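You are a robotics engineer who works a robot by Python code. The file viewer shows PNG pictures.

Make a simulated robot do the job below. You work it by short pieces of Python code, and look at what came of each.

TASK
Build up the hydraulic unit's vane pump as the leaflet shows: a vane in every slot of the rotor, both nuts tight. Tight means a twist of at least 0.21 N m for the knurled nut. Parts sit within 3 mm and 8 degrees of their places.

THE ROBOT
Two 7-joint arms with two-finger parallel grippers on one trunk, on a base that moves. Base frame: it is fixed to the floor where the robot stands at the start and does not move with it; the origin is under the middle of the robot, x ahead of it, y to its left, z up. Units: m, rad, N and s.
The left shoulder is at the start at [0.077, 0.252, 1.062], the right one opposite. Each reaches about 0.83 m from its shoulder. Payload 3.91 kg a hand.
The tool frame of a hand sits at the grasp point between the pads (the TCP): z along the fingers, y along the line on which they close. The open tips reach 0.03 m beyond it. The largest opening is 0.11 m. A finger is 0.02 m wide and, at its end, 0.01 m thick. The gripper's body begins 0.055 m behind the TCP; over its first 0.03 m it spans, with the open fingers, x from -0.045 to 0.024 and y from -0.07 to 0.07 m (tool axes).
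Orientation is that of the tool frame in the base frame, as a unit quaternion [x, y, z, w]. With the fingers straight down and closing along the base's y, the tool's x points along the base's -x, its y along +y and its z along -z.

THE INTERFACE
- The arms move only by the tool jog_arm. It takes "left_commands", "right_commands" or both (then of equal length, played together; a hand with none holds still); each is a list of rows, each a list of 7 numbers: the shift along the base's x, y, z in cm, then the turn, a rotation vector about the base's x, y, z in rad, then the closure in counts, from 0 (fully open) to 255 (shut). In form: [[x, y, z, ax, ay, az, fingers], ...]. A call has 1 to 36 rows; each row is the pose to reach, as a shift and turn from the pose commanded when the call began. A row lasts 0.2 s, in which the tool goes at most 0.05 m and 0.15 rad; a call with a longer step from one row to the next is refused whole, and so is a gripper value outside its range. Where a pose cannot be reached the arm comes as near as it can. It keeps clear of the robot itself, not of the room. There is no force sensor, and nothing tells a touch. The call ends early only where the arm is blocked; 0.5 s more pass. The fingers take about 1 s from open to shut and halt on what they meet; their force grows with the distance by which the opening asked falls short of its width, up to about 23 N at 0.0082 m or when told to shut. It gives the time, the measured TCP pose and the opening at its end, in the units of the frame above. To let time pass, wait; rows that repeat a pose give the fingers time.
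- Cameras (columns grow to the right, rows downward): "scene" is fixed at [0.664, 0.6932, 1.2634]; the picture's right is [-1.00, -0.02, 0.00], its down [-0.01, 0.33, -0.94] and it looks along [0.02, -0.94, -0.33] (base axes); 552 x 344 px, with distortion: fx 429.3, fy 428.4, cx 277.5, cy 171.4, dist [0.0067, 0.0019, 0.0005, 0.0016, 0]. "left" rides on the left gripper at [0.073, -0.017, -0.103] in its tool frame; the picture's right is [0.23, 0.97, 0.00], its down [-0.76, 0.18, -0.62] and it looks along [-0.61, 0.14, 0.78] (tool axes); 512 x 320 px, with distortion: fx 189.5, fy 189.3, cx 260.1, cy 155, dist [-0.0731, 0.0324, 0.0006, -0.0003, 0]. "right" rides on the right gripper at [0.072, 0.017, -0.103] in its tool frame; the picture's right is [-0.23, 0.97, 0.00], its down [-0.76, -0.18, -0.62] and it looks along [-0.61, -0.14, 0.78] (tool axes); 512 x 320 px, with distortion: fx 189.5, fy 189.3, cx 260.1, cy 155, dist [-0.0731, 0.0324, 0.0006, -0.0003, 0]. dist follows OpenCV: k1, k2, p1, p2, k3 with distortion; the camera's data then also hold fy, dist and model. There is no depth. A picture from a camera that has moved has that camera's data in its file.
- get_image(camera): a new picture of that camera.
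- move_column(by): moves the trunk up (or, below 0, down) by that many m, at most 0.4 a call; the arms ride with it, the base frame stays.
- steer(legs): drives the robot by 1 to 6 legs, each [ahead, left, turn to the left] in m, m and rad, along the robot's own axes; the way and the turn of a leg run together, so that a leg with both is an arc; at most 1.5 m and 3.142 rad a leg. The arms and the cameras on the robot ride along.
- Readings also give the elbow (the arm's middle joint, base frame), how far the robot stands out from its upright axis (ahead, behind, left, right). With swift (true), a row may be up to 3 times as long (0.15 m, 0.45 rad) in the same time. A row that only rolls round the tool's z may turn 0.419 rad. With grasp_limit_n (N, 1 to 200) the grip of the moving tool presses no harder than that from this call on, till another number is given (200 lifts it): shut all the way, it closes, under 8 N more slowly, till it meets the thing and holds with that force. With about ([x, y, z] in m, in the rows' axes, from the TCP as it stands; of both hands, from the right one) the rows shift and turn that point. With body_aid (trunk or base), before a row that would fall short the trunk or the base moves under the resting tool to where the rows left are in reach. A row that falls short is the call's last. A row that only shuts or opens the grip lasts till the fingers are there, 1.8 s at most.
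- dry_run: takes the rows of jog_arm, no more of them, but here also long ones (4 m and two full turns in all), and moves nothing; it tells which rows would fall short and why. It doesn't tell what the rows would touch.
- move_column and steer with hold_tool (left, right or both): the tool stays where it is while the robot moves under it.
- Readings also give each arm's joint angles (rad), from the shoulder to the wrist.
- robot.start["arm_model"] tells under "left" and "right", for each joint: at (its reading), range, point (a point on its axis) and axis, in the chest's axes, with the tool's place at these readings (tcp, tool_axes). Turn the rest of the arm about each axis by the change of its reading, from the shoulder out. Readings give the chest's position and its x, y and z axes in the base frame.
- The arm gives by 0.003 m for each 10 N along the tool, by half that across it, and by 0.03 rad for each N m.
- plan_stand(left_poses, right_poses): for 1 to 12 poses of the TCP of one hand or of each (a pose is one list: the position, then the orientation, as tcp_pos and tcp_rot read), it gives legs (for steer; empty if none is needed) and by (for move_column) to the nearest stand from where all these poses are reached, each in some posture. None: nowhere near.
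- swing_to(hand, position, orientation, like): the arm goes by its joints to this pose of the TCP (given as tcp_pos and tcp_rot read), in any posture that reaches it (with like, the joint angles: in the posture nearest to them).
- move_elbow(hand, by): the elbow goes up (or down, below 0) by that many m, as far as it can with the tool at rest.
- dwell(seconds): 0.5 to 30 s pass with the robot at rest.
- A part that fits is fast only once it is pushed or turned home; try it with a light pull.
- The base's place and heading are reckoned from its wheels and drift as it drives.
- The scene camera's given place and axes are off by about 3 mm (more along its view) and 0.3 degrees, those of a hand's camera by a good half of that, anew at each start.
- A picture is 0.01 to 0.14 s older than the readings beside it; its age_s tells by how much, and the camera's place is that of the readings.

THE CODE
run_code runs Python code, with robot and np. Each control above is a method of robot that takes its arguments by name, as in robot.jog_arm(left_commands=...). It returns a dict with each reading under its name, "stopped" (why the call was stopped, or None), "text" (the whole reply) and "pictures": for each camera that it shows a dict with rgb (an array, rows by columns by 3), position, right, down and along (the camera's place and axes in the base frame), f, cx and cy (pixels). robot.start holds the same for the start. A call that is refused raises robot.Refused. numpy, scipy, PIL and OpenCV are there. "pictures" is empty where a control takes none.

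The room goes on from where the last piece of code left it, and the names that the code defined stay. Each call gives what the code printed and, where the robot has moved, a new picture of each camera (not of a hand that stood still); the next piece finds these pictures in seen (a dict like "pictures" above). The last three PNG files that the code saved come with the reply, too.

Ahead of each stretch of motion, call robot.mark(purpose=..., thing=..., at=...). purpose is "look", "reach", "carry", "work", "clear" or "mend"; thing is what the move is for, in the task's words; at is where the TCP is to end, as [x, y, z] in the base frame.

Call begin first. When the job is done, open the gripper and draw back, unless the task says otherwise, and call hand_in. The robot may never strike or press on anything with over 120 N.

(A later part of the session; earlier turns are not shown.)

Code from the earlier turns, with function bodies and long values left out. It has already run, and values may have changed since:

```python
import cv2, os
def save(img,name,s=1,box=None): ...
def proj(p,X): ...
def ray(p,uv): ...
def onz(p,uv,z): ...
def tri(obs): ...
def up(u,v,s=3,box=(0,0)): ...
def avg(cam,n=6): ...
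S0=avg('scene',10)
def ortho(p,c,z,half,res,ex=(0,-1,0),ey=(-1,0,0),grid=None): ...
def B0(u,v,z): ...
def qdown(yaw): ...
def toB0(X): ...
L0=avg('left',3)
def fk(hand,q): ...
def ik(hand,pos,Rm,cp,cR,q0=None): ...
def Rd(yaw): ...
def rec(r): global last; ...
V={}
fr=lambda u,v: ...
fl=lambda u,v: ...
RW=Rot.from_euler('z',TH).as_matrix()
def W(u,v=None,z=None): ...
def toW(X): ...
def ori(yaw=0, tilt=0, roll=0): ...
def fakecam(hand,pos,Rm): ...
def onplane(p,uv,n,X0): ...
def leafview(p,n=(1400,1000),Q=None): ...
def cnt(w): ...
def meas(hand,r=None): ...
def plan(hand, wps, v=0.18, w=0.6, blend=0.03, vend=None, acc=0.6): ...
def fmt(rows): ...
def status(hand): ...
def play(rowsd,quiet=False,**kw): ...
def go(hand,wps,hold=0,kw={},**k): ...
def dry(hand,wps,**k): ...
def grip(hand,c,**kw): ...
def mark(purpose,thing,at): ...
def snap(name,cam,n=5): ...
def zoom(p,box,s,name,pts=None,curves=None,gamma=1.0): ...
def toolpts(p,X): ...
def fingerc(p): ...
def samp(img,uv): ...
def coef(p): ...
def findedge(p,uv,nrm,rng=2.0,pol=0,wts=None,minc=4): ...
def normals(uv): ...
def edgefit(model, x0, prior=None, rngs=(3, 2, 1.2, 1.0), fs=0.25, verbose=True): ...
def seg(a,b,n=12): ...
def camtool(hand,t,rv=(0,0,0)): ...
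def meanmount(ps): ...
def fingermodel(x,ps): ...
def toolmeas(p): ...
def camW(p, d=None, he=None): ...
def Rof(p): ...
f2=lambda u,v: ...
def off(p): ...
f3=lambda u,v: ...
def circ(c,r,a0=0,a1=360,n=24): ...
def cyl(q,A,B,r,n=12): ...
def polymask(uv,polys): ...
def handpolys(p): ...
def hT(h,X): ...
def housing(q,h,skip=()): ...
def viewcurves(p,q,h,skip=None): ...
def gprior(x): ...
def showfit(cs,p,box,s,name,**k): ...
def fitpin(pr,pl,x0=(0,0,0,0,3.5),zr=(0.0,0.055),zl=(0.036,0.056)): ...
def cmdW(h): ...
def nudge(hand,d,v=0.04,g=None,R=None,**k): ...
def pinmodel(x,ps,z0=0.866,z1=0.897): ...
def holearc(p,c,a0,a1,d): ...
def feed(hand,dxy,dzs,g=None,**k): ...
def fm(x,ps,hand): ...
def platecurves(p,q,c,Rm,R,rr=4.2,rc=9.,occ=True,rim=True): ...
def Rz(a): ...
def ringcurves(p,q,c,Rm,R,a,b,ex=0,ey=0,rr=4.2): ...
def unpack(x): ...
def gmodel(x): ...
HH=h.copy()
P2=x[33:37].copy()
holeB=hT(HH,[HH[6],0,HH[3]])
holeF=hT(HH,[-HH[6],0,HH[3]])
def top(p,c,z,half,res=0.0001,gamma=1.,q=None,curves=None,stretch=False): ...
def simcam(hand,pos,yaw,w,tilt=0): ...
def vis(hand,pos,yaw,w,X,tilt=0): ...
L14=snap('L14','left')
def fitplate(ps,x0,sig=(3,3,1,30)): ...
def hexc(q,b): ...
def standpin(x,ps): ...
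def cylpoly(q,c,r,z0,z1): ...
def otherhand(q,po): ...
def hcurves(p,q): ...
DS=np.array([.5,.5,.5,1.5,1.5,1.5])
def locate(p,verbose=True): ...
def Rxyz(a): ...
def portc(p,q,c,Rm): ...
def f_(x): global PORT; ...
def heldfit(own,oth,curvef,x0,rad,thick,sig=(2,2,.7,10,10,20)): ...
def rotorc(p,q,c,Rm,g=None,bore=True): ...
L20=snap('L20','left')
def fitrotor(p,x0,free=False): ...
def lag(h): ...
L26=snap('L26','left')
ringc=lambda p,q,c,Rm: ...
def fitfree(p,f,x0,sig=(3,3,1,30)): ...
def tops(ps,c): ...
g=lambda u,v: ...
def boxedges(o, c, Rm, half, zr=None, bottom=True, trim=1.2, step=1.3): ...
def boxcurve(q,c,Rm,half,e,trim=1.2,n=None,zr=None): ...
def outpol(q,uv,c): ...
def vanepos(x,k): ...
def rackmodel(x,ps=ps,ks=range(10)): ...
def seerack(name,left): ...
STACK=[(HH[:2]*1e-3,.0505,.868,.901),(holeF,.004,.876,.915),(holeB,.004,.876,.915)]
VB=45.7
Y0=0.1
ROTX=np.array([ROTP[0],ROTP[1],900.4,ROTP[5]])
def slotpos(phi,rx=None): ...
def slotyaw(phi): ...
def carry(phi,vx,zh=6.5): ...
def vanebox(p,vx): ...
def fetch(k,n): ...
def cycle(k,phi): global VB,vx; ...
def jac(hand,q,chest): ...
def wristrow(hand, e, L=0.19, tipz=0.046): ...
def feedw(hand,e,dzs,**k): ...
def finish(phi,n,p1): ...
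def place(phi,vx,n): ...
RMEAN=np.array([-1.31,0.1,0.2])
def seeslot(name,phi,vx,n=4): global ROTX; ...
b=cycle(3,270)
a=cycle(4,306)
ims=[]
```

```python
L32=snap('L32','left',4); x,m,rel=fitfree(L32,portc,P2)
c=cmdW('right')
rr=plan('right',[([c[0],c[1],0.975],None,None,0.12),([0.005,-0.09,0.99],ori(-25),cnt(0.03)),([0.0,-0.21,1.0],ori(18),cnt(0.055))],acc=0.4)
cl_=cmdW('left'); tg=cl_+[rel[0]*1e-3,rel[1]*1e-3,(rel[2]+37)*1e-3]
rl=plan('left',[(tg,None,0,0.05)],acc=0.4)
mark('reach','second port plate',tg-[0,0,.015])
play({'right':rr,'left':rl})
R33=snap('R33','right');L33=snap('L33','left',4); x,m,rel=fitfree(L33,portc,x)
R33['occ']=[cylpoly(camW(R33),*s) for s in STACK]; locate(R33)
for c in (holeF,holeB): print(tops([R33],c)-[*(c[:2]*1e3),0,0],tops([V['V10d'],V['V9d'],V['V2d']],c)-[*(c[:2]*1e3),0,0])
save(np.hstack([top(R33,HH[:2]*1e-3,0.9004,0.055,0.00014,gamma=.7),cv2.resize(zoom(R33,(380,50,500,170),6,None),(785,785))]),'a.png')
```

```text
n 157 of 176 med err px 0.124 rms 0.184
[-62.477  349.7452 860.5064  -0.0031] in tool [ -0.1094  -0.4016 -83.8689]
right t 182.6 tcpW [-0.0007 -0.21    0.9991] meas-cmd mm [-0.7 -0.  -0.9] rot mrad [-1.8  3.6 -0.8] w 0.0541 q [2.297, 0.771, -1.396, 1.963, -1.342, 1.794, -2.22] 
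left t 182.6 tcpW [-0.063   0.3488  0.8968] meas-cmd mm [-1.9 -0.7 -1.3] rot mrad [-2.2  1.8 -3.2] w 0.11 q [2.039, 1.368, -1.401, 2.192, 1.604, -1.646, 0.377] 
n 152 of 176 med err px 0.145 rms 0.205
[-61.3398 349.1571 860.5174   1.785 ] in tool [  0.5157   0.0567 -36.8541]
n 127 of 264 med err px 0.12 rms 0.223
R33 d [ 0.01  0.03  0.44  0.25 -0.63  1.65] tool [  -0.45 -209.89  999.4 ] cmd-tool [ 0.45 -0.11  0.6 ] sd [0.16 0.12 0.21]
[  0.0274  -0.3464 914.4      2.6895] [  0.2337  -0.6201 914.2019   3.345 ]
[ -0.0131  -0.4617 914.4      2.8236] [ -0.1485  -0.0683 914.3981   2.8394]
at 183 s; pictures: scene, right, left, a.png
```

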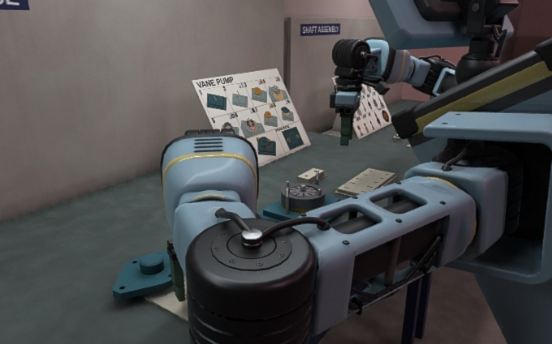

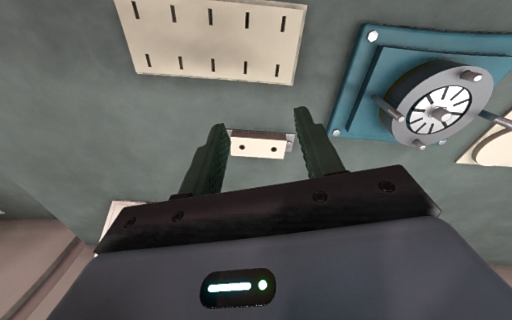

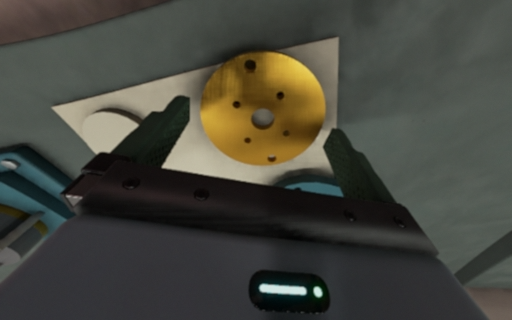

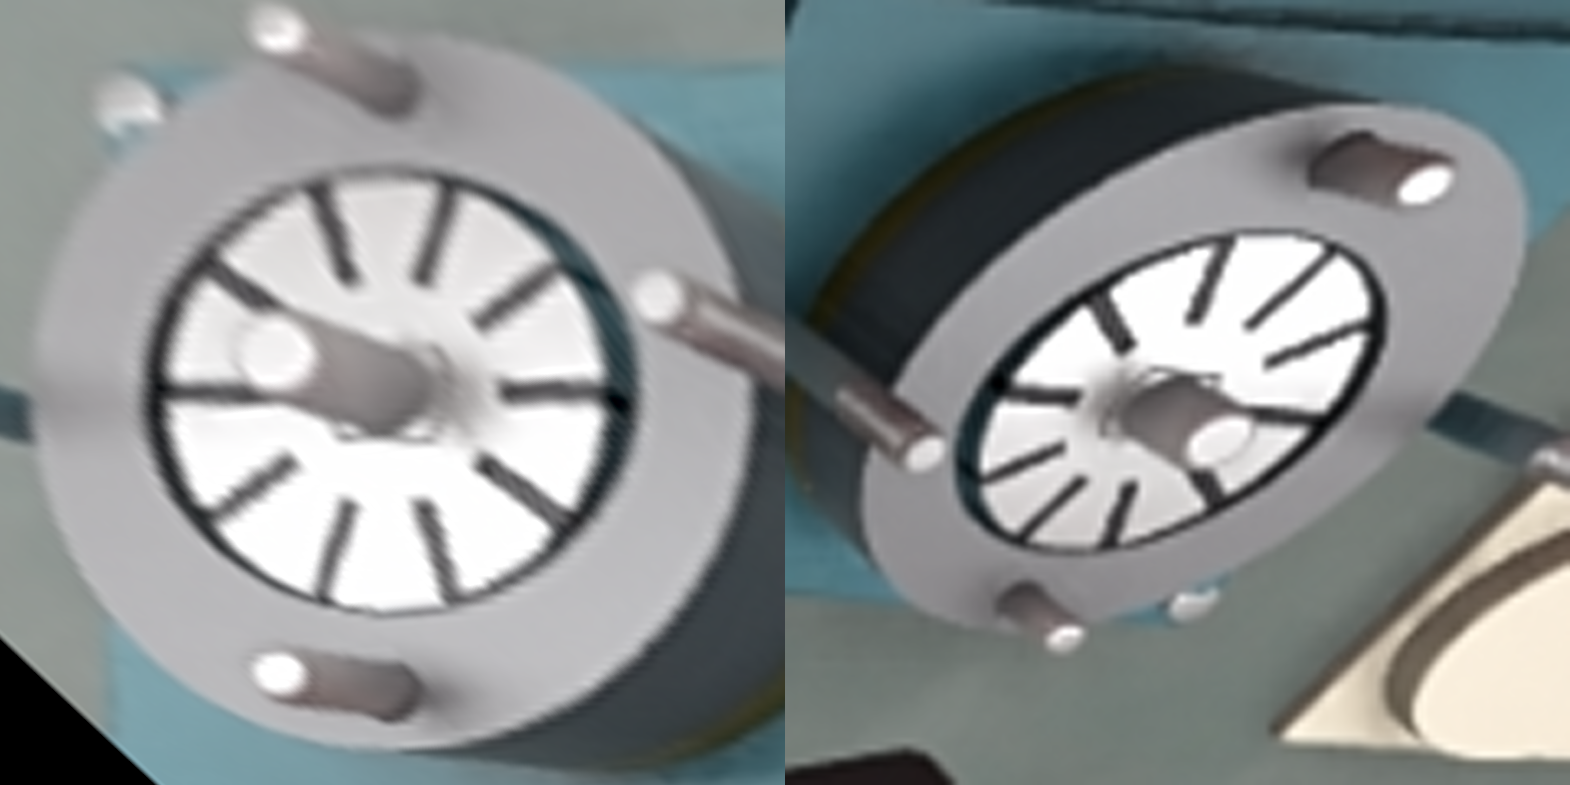

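```python
nudge('left',[0.4,0.0,-13.6],v=0.05)
grip('left',255)
L34=snap('L34','left',4); x,m,rel=fitfree(L34,portc,x)
c=cmdW('left'); tg=np.array([(HH[0]-rel[0]+1.1)*1e-3,(HH[1]-0.35-rel[1]+.45)*1e-3,(914.4+8-rel[2]+5.5)*1e-3])
yaw=-25+np.degrees((HH[2]-x[3])*1e-3); print(yaw)
mark('carry','second port plate',[tg[0],tg[1],0.931])
wps=[([c[0],c[1],0.90],None,None,0.05),([c[0]+.005,c[1]-0.04,0.955],None,None,0.14),([-0.025,0.17,0.98],None,None,0.17),([tg[0],tg[1],0.978],ori(yaw),None,0.16),(tg,None,None,0.05)]
go('left',wps,acc=0.4)
L35=snap('L35','left');R35=snap('R35','right')
t=camW(L35)['tool'][0]*1e3
x,m=heldfit(L35,R35,portc,[*(t+rel),0,0,0],50,8)
cs=m(x); showfit(cs,L35,(130,0,380,190),5,'a.png',gamma=.7)
```

```text
left t 183.5 tcpW [-0.0614  0.3496  0.8831] meas-cmd mm [-0.7  0.  -1.4] rot mrad [-2.2  1.8 -3.2] w 0.11 q [2.009, 1.367, -1.415, 2.19, 1.574, -1.616, 0.372] 
left t 184.5 tcpW [-0.0614  0.3494  0.8831] meas-cmd mm [-0.7 -0.1 -1.4] rot mrad [-2.2  1.8 -3.2] w 0.0997 q [2.009, 1.367, -1.415, 2.19, 1.574, -1.616, 0.372] 
n 142 of 176 med err px 0.219 rms 0.28
[-61.4036 348.968  860.4259   0.048 ] in tool [ -0.3433   0.0627 -23.149 ]
-24.911924443756142
left t 188.7 tcpW [-0.0008 -0.0004  0.9508] meas-cmd mm [-1.1 -0.2 -0.2] rot mrad [-2.2  1.8 -4.7] w 0.0997 q [2.196, 0.286, -1.442, 1.752, 1.665, -1.703, 1.028] 
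n 141 of 243 med err px 0.219 rms 0.363
L35 d [-0.57  0.17 -0.35  1.08 -0.13  1.02] tool [ -1.08  -0.47 950.49] cmd-tool [1.39 0.22 0.56] sd [0.15 0.18 0.16]
n 109 of 234 med err px 0.129 rms 0.255
R35 d [-0.24 -0.11  0.38 -0.22  0.04  1.92] tool [  -0.2  -209.75  999.76] cmd-tool [ 0.2  -0.25  0.24] sd [0.17 0.18 0.23]
n 425 of 829 med err px 0.175 rms 0.318
part [ -1.64  -0.28 928.12   2.45   1.7    1.51] sd [0.1  0.11 0.15 3.63 2.41 1.98]  offset from axis [-0.52  0.  ] yaw -0.1 in tool [ -0.54   0.03 -22.53]
at 189 s; pictures: scene, left, a.png
```

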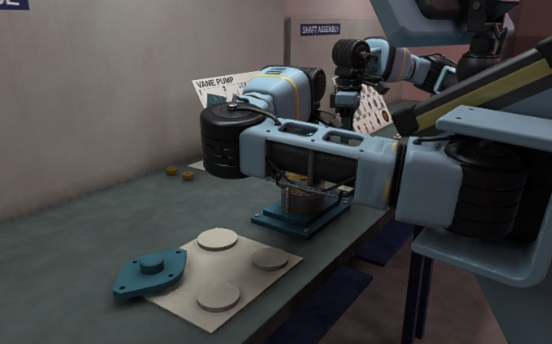

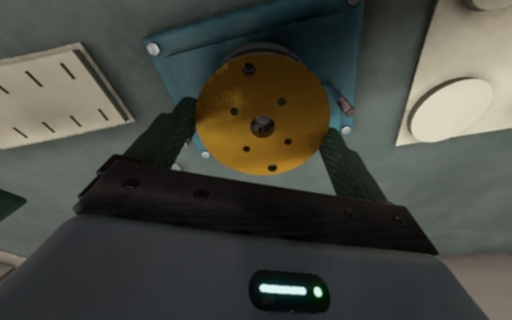

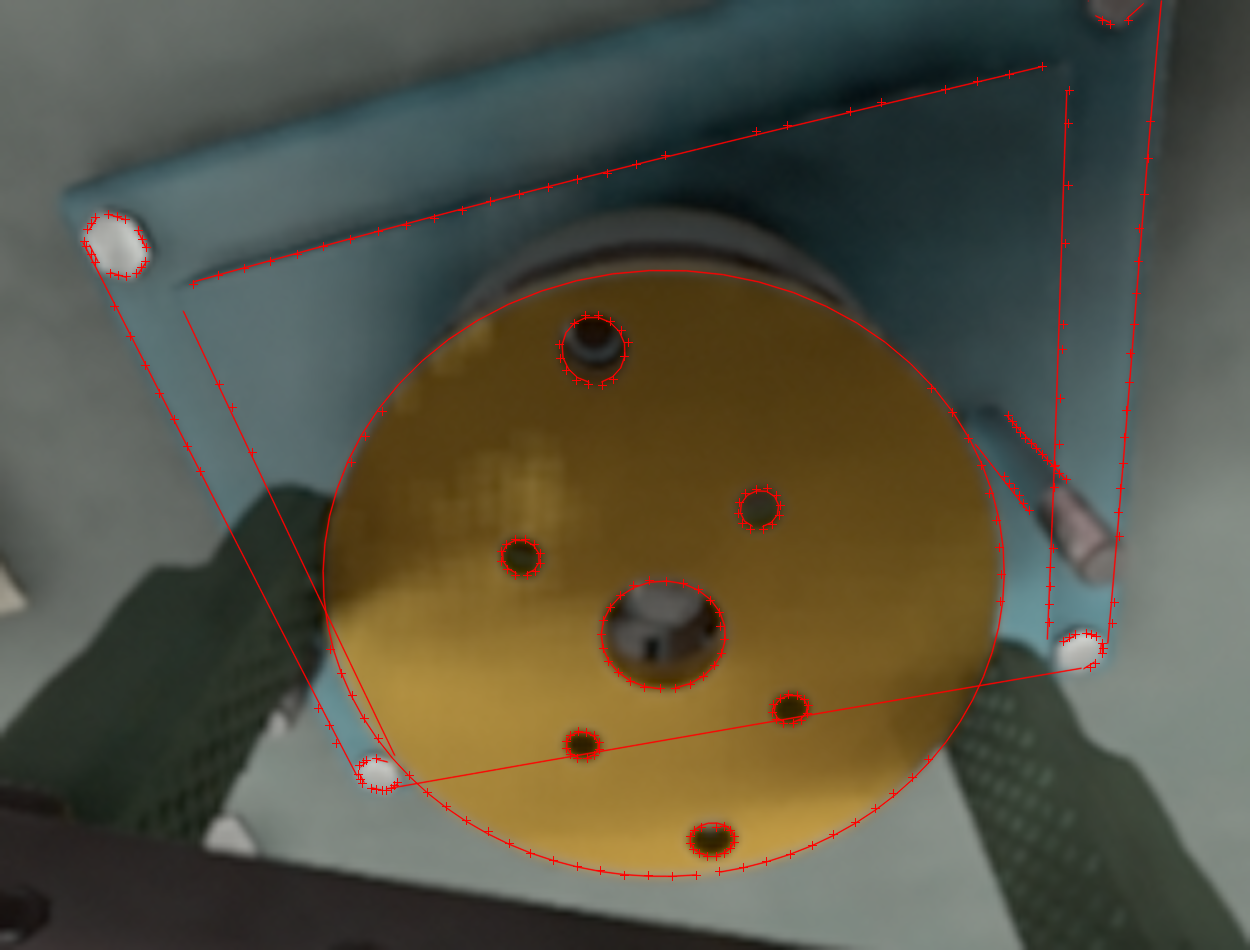

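```python
PT=np.array([HH[0],HH[1]-0.3])
feedw('left',PT-x[:2],[-2.2,-4.4])
L36=snap('L36','left',4);R36=snap('R36','right',3)
x,m=heldfit(L36,R36,portc,[*PT,x[2]-4.4,0,0,1],50,8)
e=PT-x[:2]; print(e); assert np.abs(e).max()<1.2
feedw('left',e,[-0.3,-1.5,-3.5,-6])
if lag('left')<2:
    feed('left',[0,0],[-4,-8.5,-(x[2]-6-908.4+2.0)])
L37=snap('L37','left',4);R37=snap('R37','right',3)
t=camW(L37)['tool'][0]*1e3
x,m=heldfit(L37,R37,portc,[*PT,t[2]-22.6,0,0,1],50,8)
```

```text
left t 189.4 tcpW [ 0.0003 -0.0014  0.945 ] meas-cmd mm [-0.4 -0.9 -1.6] rot mrad [-0.9  4.  -6.5] w 0.0997 q [2.189, 0.286, -1.447, 1.754, 1.656, -1.698, 1.028] 
n 141 of 246 med err px 0.19 rms 0.316
L36 d [-0.62  0.66 -0.09  0.02 -0.26  1.54] tool [ -0.81  -0.57 945.27] cmd-tool [1.55 0.08 1.38] sd [0.11 0.14 0.13]
n 108 of 234 med err px 0.135 rms 0.232
R36 d [-0.33 -0.19  0.27 -0.27 -0.26  1.24] tool [  -0.29 -209.84  999.59] cmd-tool [ 0.29 -0.16  0.41] sd [0.19 0.19 0.25]
n 419 of 832 med err px 0.173 rms 0.299
part [ -1.18  -0.42 922.75   2.53   3.12   0.95] sd [0.11 0.11 0.15 3.72 2.46 2.  ]  offset from axis [-0.06 -0.14] yaw -0.6 in tool [ -0.35   0.02 -22.68]
[ 0.0596 -0.1617]
left t 190.5 tcpW [-0.0008 -0.0006  0.9404] meas-cmd mm [-1.6  0.1 -0.2] rot mrad [-0.2  4.3 -4.8] w 0.0997 q [2.18, 0.286, -1.452, 1.754, 1.648, -1.691, 1.028] 
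left t 191.3 tcpW [ 0.0015 -0.0012  0.9313] meas-cmd mm [ 0.7 -0.5  1. ] rot mrad [-4.2  3.9 -3.8] w 0.0997 q [2.162, 0.29, -1.459, 1.759, 1.63, -1.679, 1.026] 
n 149 of 276 med err px 0.194 rms 0.354
L37 d [-0.82  0.13  0.03  0.78  0.18 -0.69] tool [  0.11  -0.72 931.62] cmd-tool [ 0.68  0.1  -1.33] sd [0.1  0.12 0.13]
n 111 of 234 med err px 0.135 rms 0.262
R37 d [-0.25  0.13  0.26 -0.7  -0.24  1.72] tool [  -0.44 -209.61  999.7 ] cmd-tool [ 0.44 -0.39  0.3 ] sd [0.19 0.15 0.24]
n 424 of 862 med err px 0.174 rms 0.322
part [ -0.43  -0.76 909.09  -0.59   2.59   8.72] sd [0.08 0.09 0.13 2.91 2.37 1.72]  offset from axis [ 0.69 -0.48] yaw 7.1 in tool [ -0.52  -0.1  -22.6 ]
at 191 s; pictures: scene, left
```

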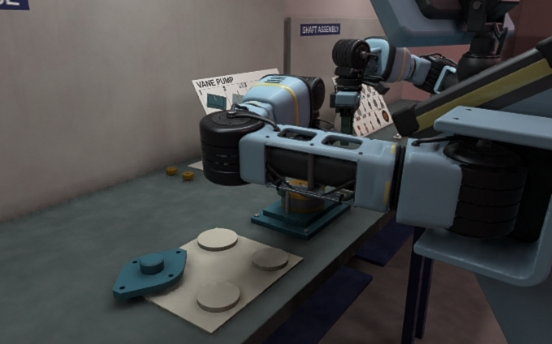

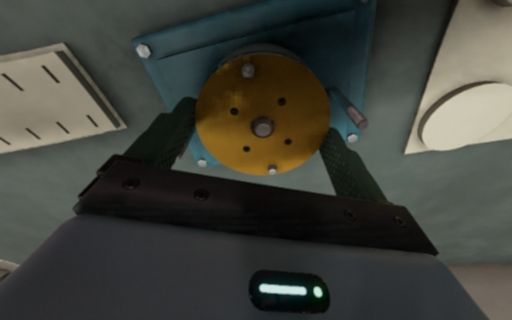

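```python
CV=dict(rd=4.0,rs=4.3,rb=17.5,hb=16.)
def coverc(p,q,c,Rm,g=None):
    g=g or CV; f=lambda X:proj(q,c+X@Rm.T*1e-3)
    cs=[('cF',circ([-42,0,0],g['rd'],n=16)),('cB',circ([42,0,0],g['rd'],n=16)),('cR',circ([0,-64,0],g['rs'],n=16)),('cL',circ([0,64,0],g['rs'],n=16)),('boss',circ([0,0,g['hb']],g['rb'],n=36))]
    if 'pm' not in p: p['pm']={}
    out=[]
    for n,X in cs:
        uv=f(X)
        if n not in p['pm']:
            polys=handpolys(p)+p.get('occ',[])
            if n!='boss': polys=polys+[cylpoly(q,c,g['rb']*1e-3,c[2],c[2]+g['hb']*1e-3)]
            p['pm'][n]=polymask(uv,polys)
        out.append((p,uv,{'mask':p['pm'][n],'minc':3,'w':1 if n!='boss' else .7}))
    return out
q=camW(L20); print(onz(q,[(339,103),(446,75),(395,55),(386,119)],0.865)*1e3, onz(q,[(397,93)],0.881)*1e3)
ps=[L20,L26,L14,L32]
for p in ps: p.pop('pm',None); p['occ']=[]
def m(x): return sum([coverc(p,camW(p),x[:3]*1e-3,Rz(x[3]*1e-3),dict(zip(CV,x[4:]))) for p in ps],[])
hs=onz(q,[(339,103),(446,75)],0.865)*1e3; c0=hs.mean(0); a0=np.arctan2(*(hs[1]-hs[0])[[1,0]])-np.pi/2
x=edgefit(m,[*c0,a0*1e3,*CV.values()],rngs=(4,3,2,1.2,1)); print(x,edgefit.sd); CO=x.copy()
cs=m(x); save(np.hstack([showfit(cs,L20,(320,30,470,140),5,None,gamma=.7),showfit(cs,L26,(350,0,512,150),5,None,gamma=.7)[100:650]]),'a.png')
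zoom(S0,(105,235,200,310),10,'b.png',gamma=.6)
```

```text
[[ 72.567  309.764  865.    ]
 [ 61.3901 438.706  865.    ]
 [ 25.0842 371.9069 865.    ]
 [110.2548 377.3866 865.    ]] [[ 65.0296 373.9028 881.    ]]
n 215 of 400 med err px 0.172 rms 0.33
[ 66.771  373.228  865.3351  88.7921   3.9656   3.9672  20.0454  16.9788] [0.0773 0.103  0.1274 1.0237 0.0509 0.0701 0.0833 0.1283]
at 191 s; pictures: a.png, b.png
```

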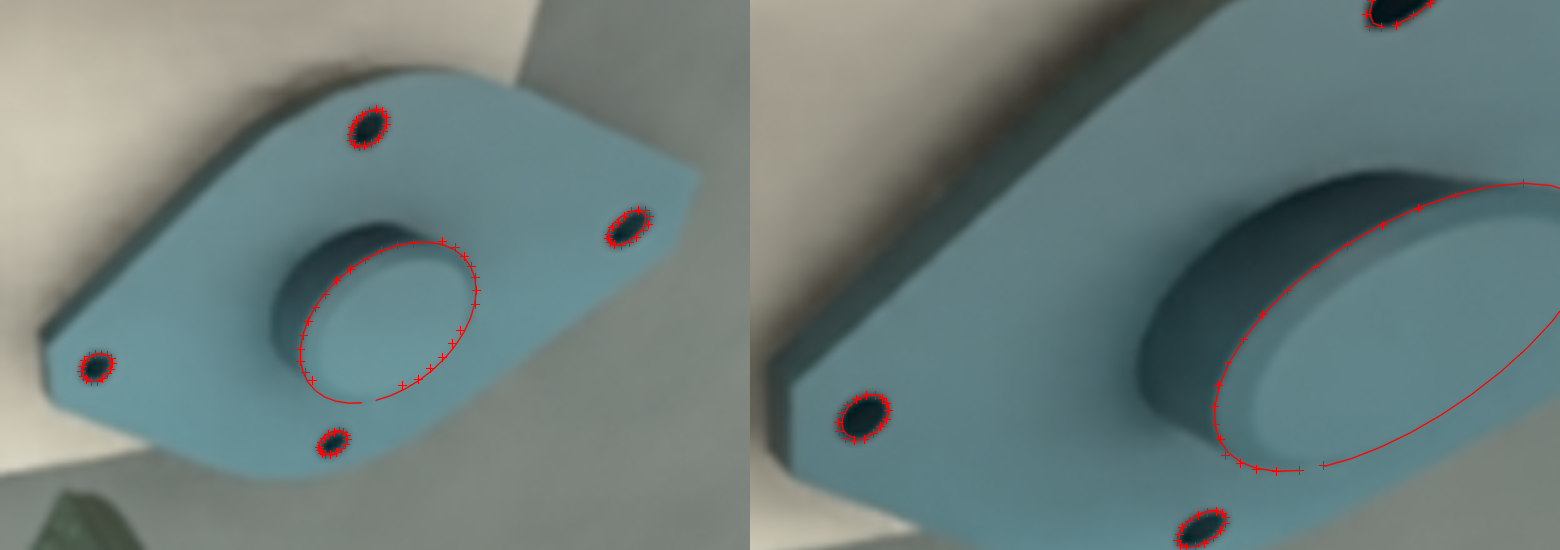

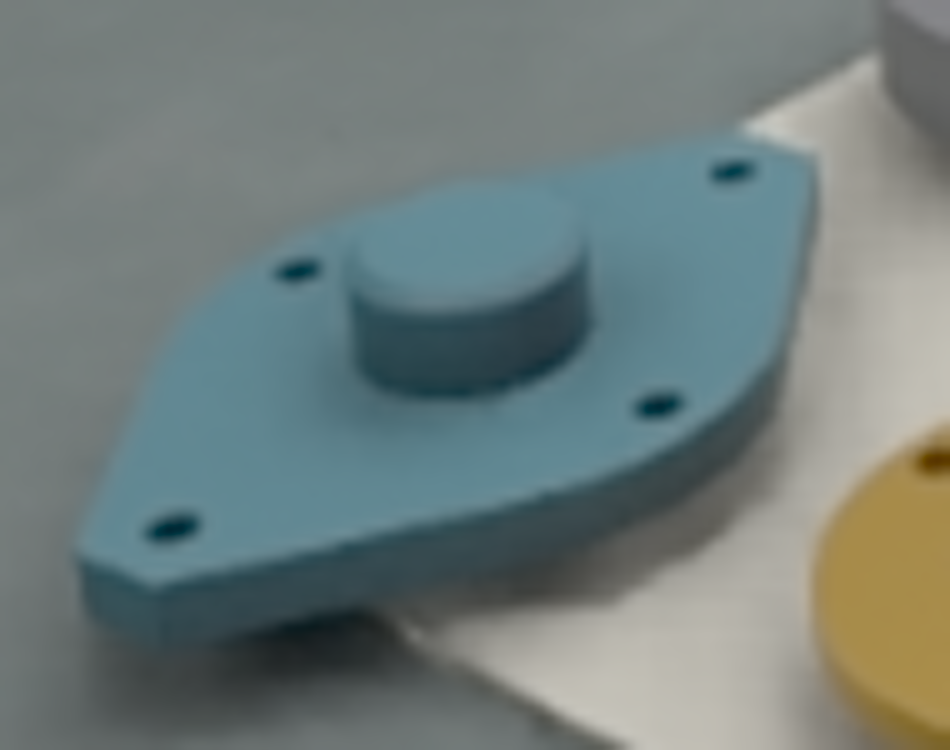

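```python
CV.update(rd=4.0,rs=4.0,rb=20.0,hb=17.0)
tg=np.array([CO[0]*1e-3+.001,CO[1]*1e-3+.0003,0.898])
mark('clear','second port plate',[0,0,0.975])
play({'left':np.array([np.r_[RW@[-0.0005,0.0003,0.0012],0,0,0,255],np.r_[RW@[-0.0005,0.0003,0.0018],0,0,0,0]])},quiet=True)
c=cmdW('left')
mark('reach','cover',tg)
wps=[([c[0],c[1],0.975],None,0,0.12),([0.02,0.14,0.982],ori(-15),cnt(0.09)),([tg[0]-.004,tg[1]-.02,0.955],ori(4),cnt(0.058)),([tg[0],tg[1],0.925],ori(5.1),None,0.08)]
dry('left',wps,acc=0.4); go('left',wps,acc=0.4)
L38=snap('L38','left',4); x,m,rel=fitfree(L38,coverc,CO)
showfit(m(x),L38,(150,20,380,190),5,'a.png',gamma=.7)
R38=snap('R38','right',4); R38['occ']=[cylpoly(camW(R38),HH[:2]*1e-3,.0505,.868,.909)]; locate(R38)
R38.pop('pm',None); xx,mm_,_=fitfree(R38,portc,[HH[0],HH[1],908.4,0])
for c in (holeF,holeB): print(tops([R38],c)-[*(c[:2]*1e3),0,0])
showfit(mm_(xx),R38,(380,40,510,170),7,'b.png')
```

```text
16 rows: every row is in reach
left t 195.8 tcpW [0.0659 0.3724 0.9243] meas-cmd mm [-1.9 -1.1 -0.7] rot mrad [ 2.  -5.7  1.7] w 0.0586 q [2.108, 1.079, -1.41, 1.66, 1.571, -1.71, 0.661] 
n 96 of 100 med err px 0.161 rms 0.219
[ 67.1142 373.6222 864.7712  87.9398] in tool [  0.6519   0.7885 -59.5395]
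n 116 of 258 med err px 0.137 rms 0.244
R38 d [-0.35  0.03  0.11 -1.08 -0.6   0.96] tool [  -0.52 -209.64  999.54] cmd-tool [ 0.52 -0.36  0.46] sd [0.18 0.18 0.24]
n 141 of 176 med err px 0.115 rms 0.239
[ -0.9092   0.4352 908.2673   8.3035] in tool [ -0.3851 210.0769 -91.2731]
[  0.211   -0.5495 914.4      2.7744]
[ -1.1139  -1.4321 914.4      2.2019]
at 196 s; pictures: scene, left, a.png, b.png
```

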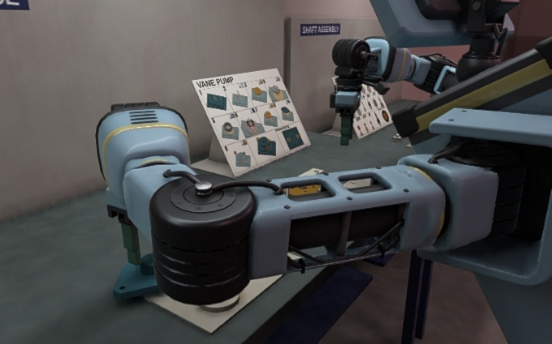

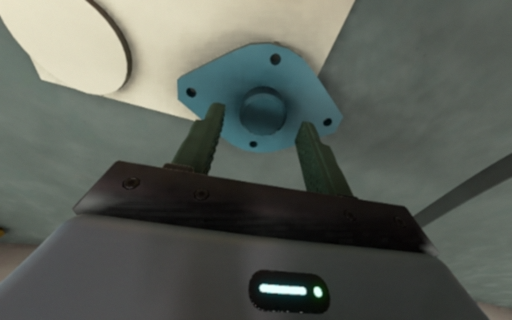

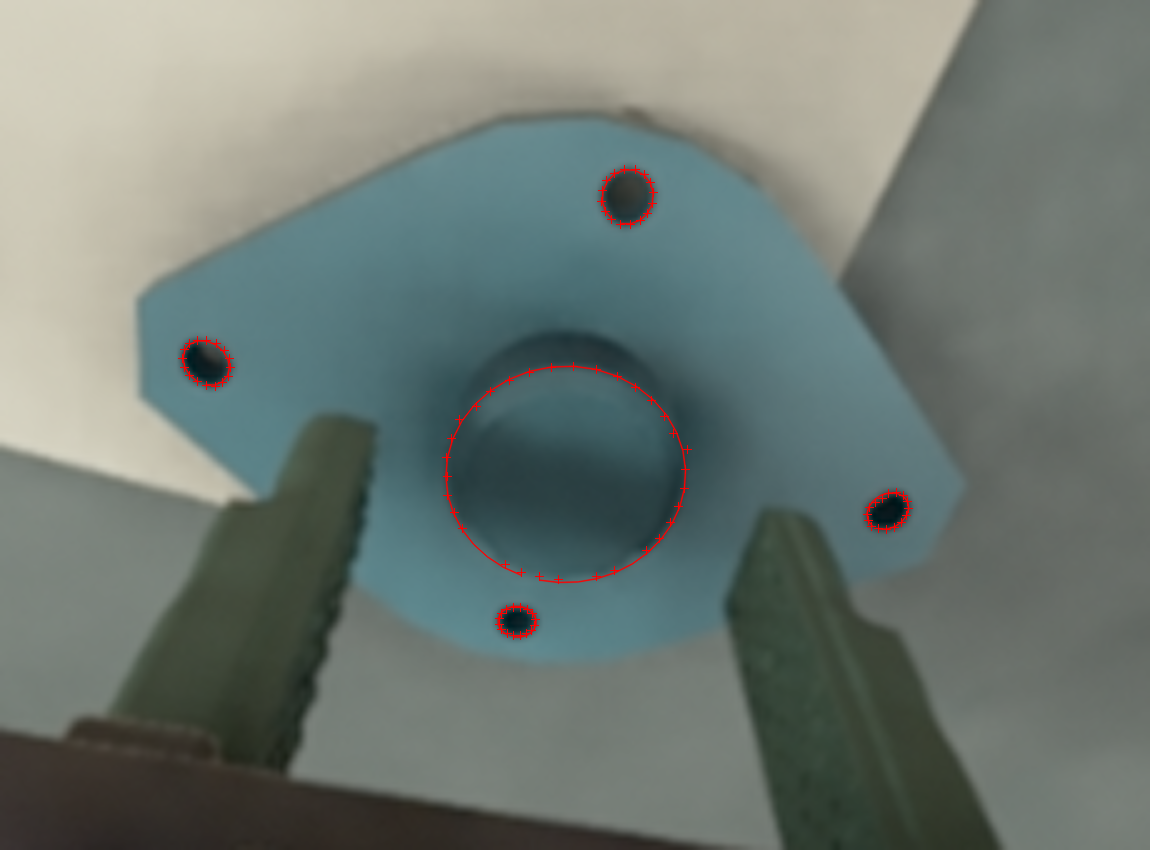

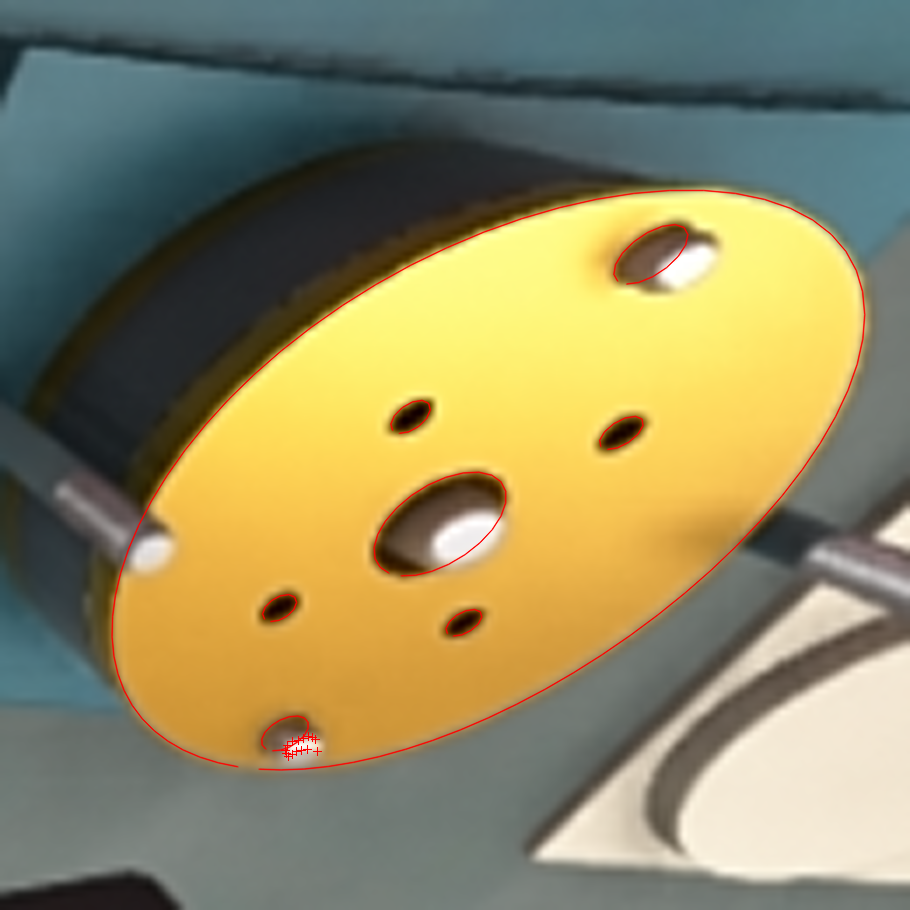

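```python
STACK=[(HH[:2]*1e-3,.0505,.868,.909),(holeF,.004,.876,.915),(holeB,.004,.876,.915)]
nudge('left',[0.6,0.6,-26.5],v=0.06,g=cnt(0.052))
grip('left',255)
L39=snap('L39','left',4); x,m,rel=fitfree(L39,coverc,x)
yaw=5.1+np.degrees((HH[2]-x[3])*1e-3); print(yaw)
rel=Rz(np.radians(yaw-5.1))@rel
c=cmdW('left'); tg=np.array([(HH[0]-rel[0]+1.2)*1e-3,(HH[1]-rel[1]+.3)*1e-3,(930.5+12-rel[2]+6.5)*1e-3])
mark('carry','cover',[tg[0],tg[1],0.953])
wps=[([c[0],c[1],0.915],None,None,0.05),([c[0]-.01,c[1]-0.04,0.97],None,None,0.14),([0.03,0.2,0.998],ori(2),None,0.17),([tg[0],tg[1],0.998],ori(yaw),None,0.16),(tg,None,None,0.05)]
go('left',wps,acc=0.4)
L40=snap('L40','left');R40=snap('R40','right')
def coverpoly(q,c):
    P_=np.vstack([circ([0,0,0],53,n=24),[[s*11,t*77,0] for s in(-1,1) for t in(-1,1)]]); X=np.vstack([P_,P_-[0,0,12]])*1e-3+c
    return cv2.convexHull(np.float32(proj(q,X)))[:,0]
_cylpoly=cylpoly
def cylpoly(q,c,r,z0,z1): return coverpoly(q,np.array([c[0],c[1],z1])) if abs(r-0.077)<1e-6 else _cylpoly(q,c,r,z0,z1)
t=camW(L40)['tool'][0]*1e3
x,m=heldfit(L40,R40,coverc,[*(t+rel),0,0,1.6],77,12)
cs=m(x); showfit(cs,L40,(130,0,400,190),5,'a.png',gamma=.7); showfit(cs,R40,(330,0,512,180),6,'b.png',gamma=.7)
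```

```text
left t 197.2 tcpW [0.0671 0.3738 0.8974] meas-cmd mm [-1.2 -0.4 -1.1] rot mrad [ 3.2 -3.1 -0.2] w 0.0522 q [2.075, 1.082, -1.449, 1.662, 1.552, -1.648, 0.654] 
left t 197.8 tcpW [0.0672 0.3736 0.8974] meas-cmd mm [-1.1 -0.5 -1.1] rot mrad [ 3.2 -3.1 -0.2] w 0.0398 q [2.075, 1.082, -1.449, 1.662, 1.552, -1.648, 0.656] 
n 82 of 100 med err px 0.134 rms 0.224
[ 67.622  373.5792 865.1864  88.4018] in tool [ -0.3181   0.0066 -32.3697]
0.12577653542847322
left t 201.9 tcpW [0.0002 0.     0.9801] meas-cmd mm [-0.2  0.  -1.3] rot mrad [ 5.  -2.6  1.7] w 0.0398 q [2.269, 0.279, -1.426, 1.728, 1.733, -1.73, 1.464] 
n 81 of 162 med err px 0.174 rms 0.314
L40 d [-1.46 -0.83  0.23 -0.1   1.4  -1.61] tool [ -1.28  -0.8  980.93] cmd-tool [1.68 0.78 0.44] sd [0.17 0.22 0.2 ]
n 110 of 234 med err px 0.124 rms 0.219
R40 d [-0.29 -0.06  0.2  -0.19 -0.24  1.5 ] tool [  -0.36 -209.71  999.53] cmd-tool [ 0.36 -0.29  0.47] sd [0.17 0.17 0.22]
n 310 of 596 med err px 0.157 rms 0.281
part [ -1.77  -0.56 948.74   0.12   2.28   3.37] sd [0.12 0.14 0.18 2.08 2.93 1.39]  offset from axis [-0.65 -0.28] yaw 1.8 in tool [ -0.31  -0.03 -32.39]
at 202 s; pictures: scene, left, a.png, b.png
```

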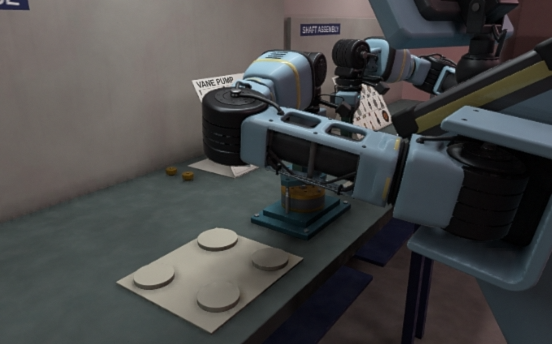

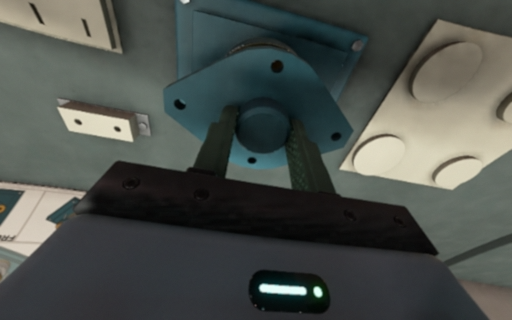

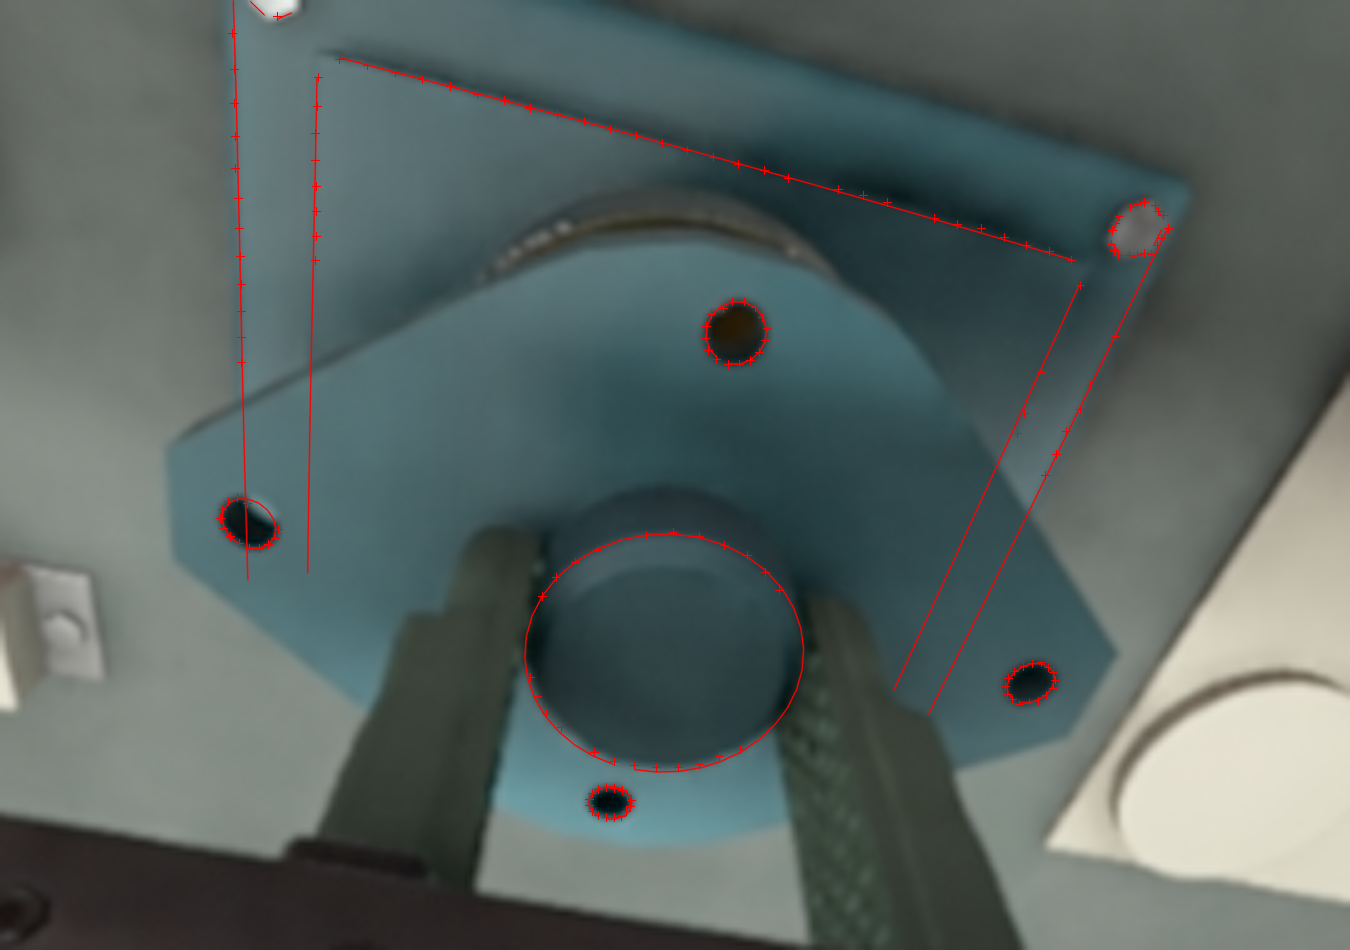

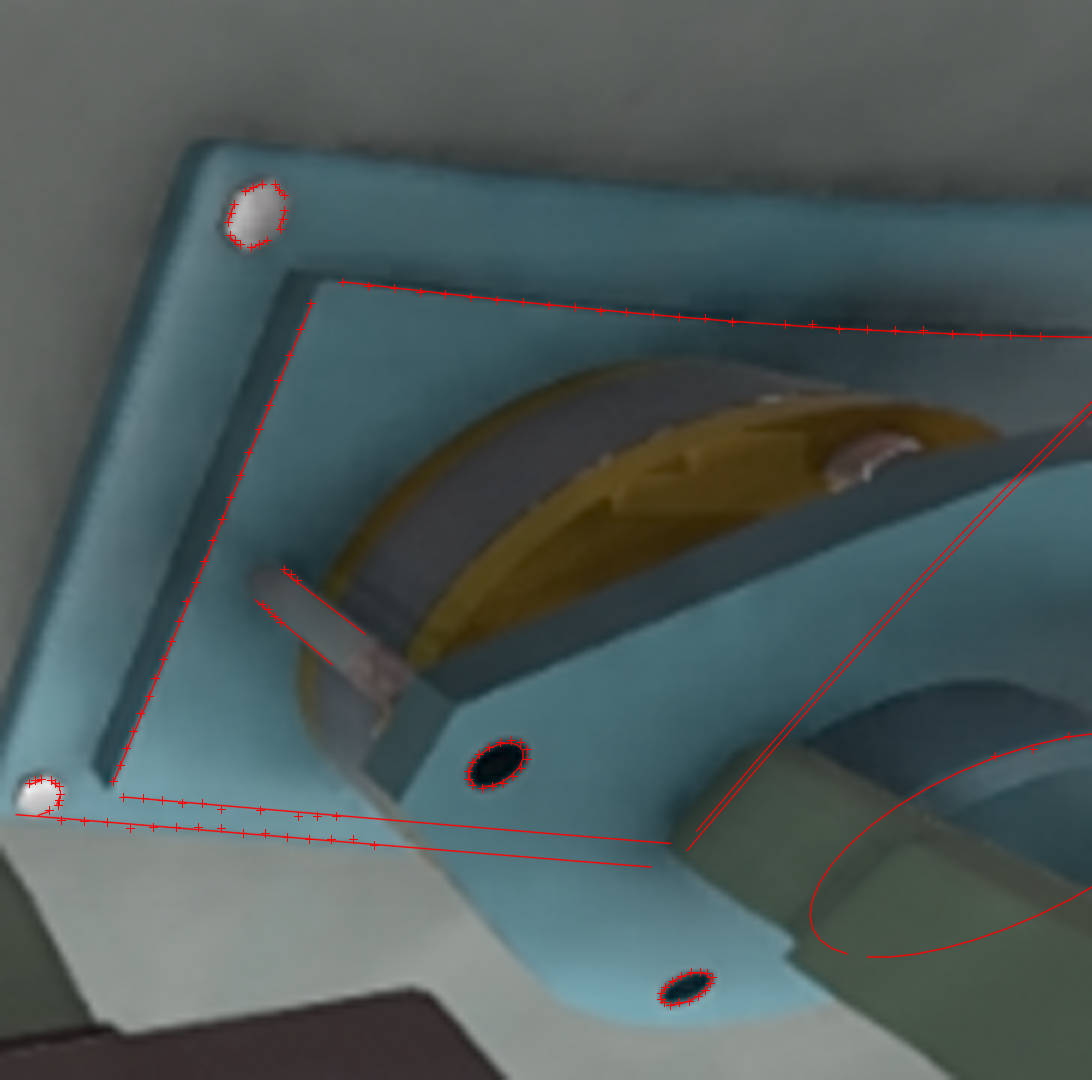

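```python
PT=HH[:2].copy()
feedw('left',(PT-x[:2])*0.85,[-2.3,-4.6])
L41=snap('L41','left',4);R41=snap('R41','right',3)
x,m=heldfit(L41,R41,coverc,[*PT,x[2]-4.6,0,0,2],77,12)
e=PT-x[:2]; print(e); assert np.abs(e).max()<1.2
feedw('left',e,[-0.3,-1.5,-3.5,-6])
L42=snap('L42','left',4);R42=snap('R42','right',3)
t=camW(L42)['tool'][0]*1e3
x,m=heldfit(L42,R42,coverc,[*PT,t[2]-32.4,0,0,2],77,12)
```

```text
left t 202.7 tcpW [ 0.0003 -0.0004  0.9762] meas-cmd mm [-0.6 -0.6 -0.6] rot mrad [1.5 1.  1.7] w 0.0398 q [2.26, 0.281, -1.431, 1.731, 1.724, -1.724, 1.464] 
n 76 of 162 med err px 0.139 rms 0.333
L41 d [-1.01 -0.53  0.22  0.16  0.66 -2.2 ] tool [ -0.96  -0.7  975.91] cmd-tool [1.8  0.88 0.86] sd [0.13 0.17 0.15]
n 111 of 234 med err px 0.141 rms 0.241
R41 d [-0.18 -0.1   0.25 -0.21 -0.08  1.78] tool [  -0.22 -209.8   999.58] cmd-tool [ 0.22 -0.2   0.42] sd [0.19 0.19 0.25]
n 306 of 596 med err px 0.156 rms 0.283
part [ -1.45  -0.51 943.92  -1.95   1.95   3.09] sd [0.11 0.13 0.18 2.24 2.98 1.34]  offset from axis [-0.32 -0.23] yaw 1.5 in tool [ -0.34  -0.07 -32.25]
[0.3218 0.2321]
left t 203.7 tcpW [ 0.     -0.0002  0.9695] meas-cmd mm [-1.1 -0.6 -1.3] rot mrad [0.5 2.4 1.7] w 0.0398 q [2.251, 0.283, -1.436, 1.735, 1.714, -1.717, 1.463] 
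n 66 of 162 med err px 0.163 rms 0.309
L42 d [-0.28 -0.58  0.43 -0.51 -0.21 -2.1 ] tool [ -0.31  -0.69 970.18] cmd-tool [1.41 1.05 0.59] sd [0.15 0.21 0.19]
n 109 of 234 med err px 0.15 rms 0.25
R42 d [-0.16 -0.18  0.32 -0.26  0.16  2.44] tool [  -0.12 -209.82  999.65] cmd-tool [ 0.12 -0.18  0.35] sd [0.2  0.21 0.28]
n 306 of 596 med err px 0.165 rms 0.283
part [ -0.7   -0.51 938.06  -0.34   2.04   3.15] sd [0.1  0.15 0.17 2.43 1.97 1.4 ]  offset from axis [ 0.42 -0.23] yaw 1.6 in tool [ -0.3  -0.1 -32.4]
at 204 s; pictures: scene, left
```

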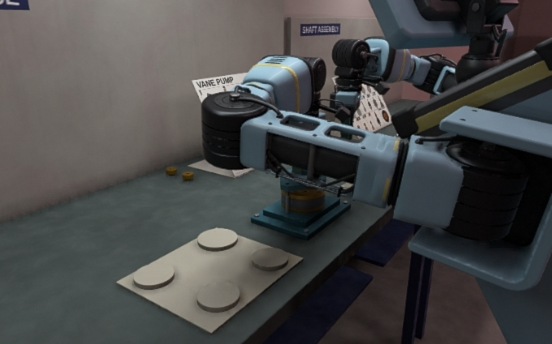

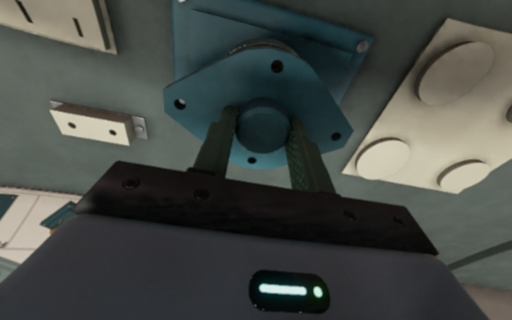

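```python
feedw('left',[-0.3,0.0],[-3,-7,-10.5,-13,-15])
if lag('left')<1.5: feed('left',[0,0],[-3,-5.5])
L43=snap('L43','left',4);R43=snap('R43','right',3)
t=camW(L43)['tool'][0]*1e3
x,m=heldfit(L43,R43,coverc,[*PT,t[2]-32.4,0,0,2],77,12)
zoom(R43,(330,20,512,180),6,'b.png',gamma=.7)
```

```text
left t 205.0 tcpW [ 0.0004 -0.0007  0.955 ] meas-cmd mm [-0.5 -1.1 -0.8] rot mrad [0.5 1.1 1.7] w 0.0398 q [2.225, 0.286, -1.452, 1.749, 1.688, -1.698, 1.468] 
left t 205.6 tcpW [ 0.0001 -0.0004  0.9529] meas-cmd mm [-0.8 -0.8  2.6] rot mrad [0.5 1.1 1.7] w 0.0398 q [2.222, 0.286, -1.452, 1.747, 1.684, -1.696, 1.466] 
n 82 of 201 med err px 0.117 rms 0.294
L43 d [-0.92 -0.86  0.22 -0.34  0.25 -0.87] tool [ -0.55  -0.7  953.48] cmd-tool [ 1.4   1.07 -3.21] sd [0.08 0.13 0.09]
n 106 of 231 med err px 0.134 rms 0.216
R43 d [-0.12 -0.12  0.14 -0.22 -0.43  1.75] tool [  -0.63 -209.73  999.79] cmd-tool [ 0.63 -0.27  0.21] sd [0.18 0.18 0.24]
n 305 of 632 med err px 0.153 rms 0.303
part [ -0.94  -0.57 921.2   -3.96   5.1    5.52] sd [0.1  0.14 0.17 2.54 2.04 1.78]  offset from axis [ 0.18 -0.29] yaw 3.9 in tool [ -0.32  -0.03 -32.39]
at 206 s; pictures: scene, left, b.png
```

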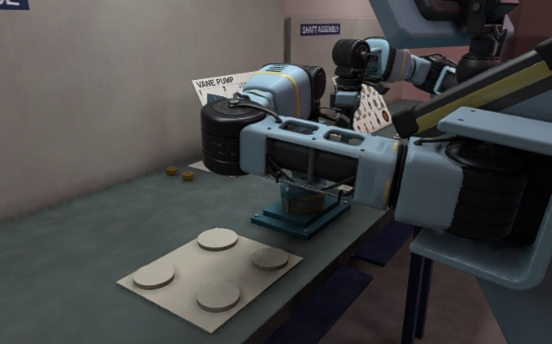

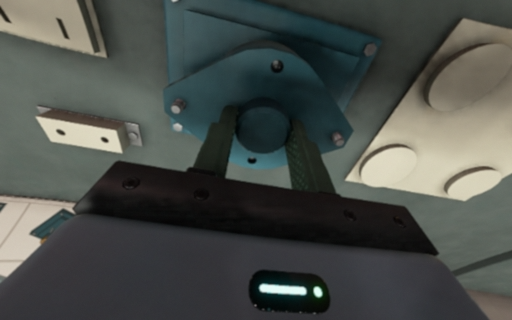

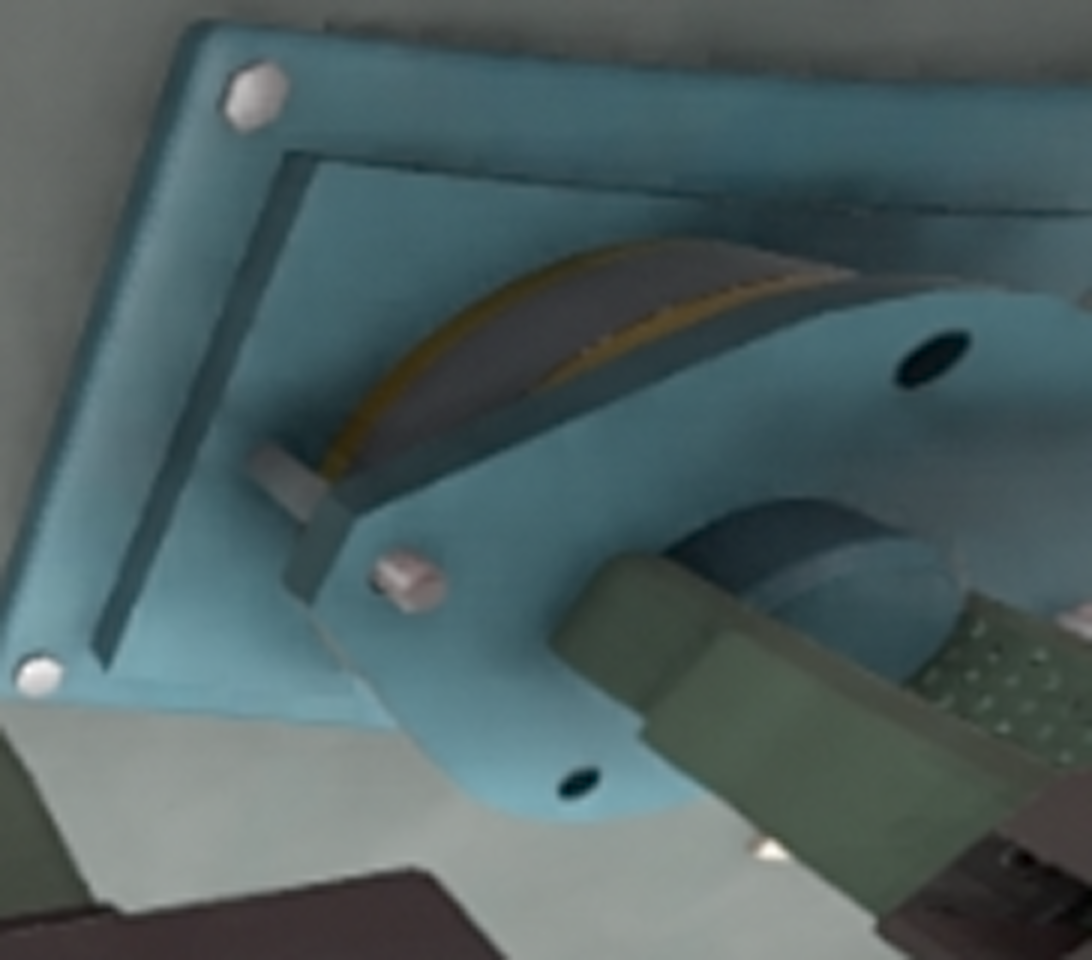

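```python
COVP=x[:6].copy()
ims=[]
for nme in ('V5d','V5f','V10d','V10h'):
    ims.append(zoom(V[nme],(448,165,512,245),6,None,gamma=.7))
save(np.hstack(ims),'a.png')
save(np.hstack([zoom(S0,(160,160,200,190),20,None,gamma=.6),zoom(L0,(0,195,40,225),20,None,gamma=.6)]),'b.png')
Q=np.array([[.452,-.018,.853],[.385,-.018,.853]])
for nme,p in V.items():
    if p['cam']!='scene':
        q=camW(p); uv=proj(q,Q); ok=polymask(uv,handpolys(p))&(uv[:,0]>5)&(uv[:,0]<507)&(uv[:,1]>5)&(uv[:,1]<315)&((Q-q['position'])@q['along']>0.05)
        if ok.any(): print(nme,ok*1,uv.round().tolist(),q['position'].round(3))
```

```text
V5d [1 1] [[485.0, 214.0], [460.0, 204.0]] [-0.044  0.089  1.052]
V5e [1 1] [[488.0, 216.0], [462.0, 207.0]] [-0.044  0.089  1.047]
V5f [1 1] [[489.0, 217.0], [463.0, 208.0]] [-0.044  0.089  1.045]
V5h [1 1] [[493.0, 222.0], [467.0, 212.0]] [-0.045  0.09   1.034]
V10d [1 1] [[502.0, 197.0], [474.0, 186.0]] [-0.017  0.053  1.052]
V10e [1 1] [[504.0, 198.0], [476.0, 187.0]] [-0.017  0.053  1.05 ]
V10f [1 1] [[507.0, 200.0], [478.0, 189.0]] [-0.017  0.053  1.046]
V10h [0 1] [[516.0, 206.0], [486.0, 194.0]] [-0.017  0.052  1.034]
at 206 s; pictures: a.png, b.png
```

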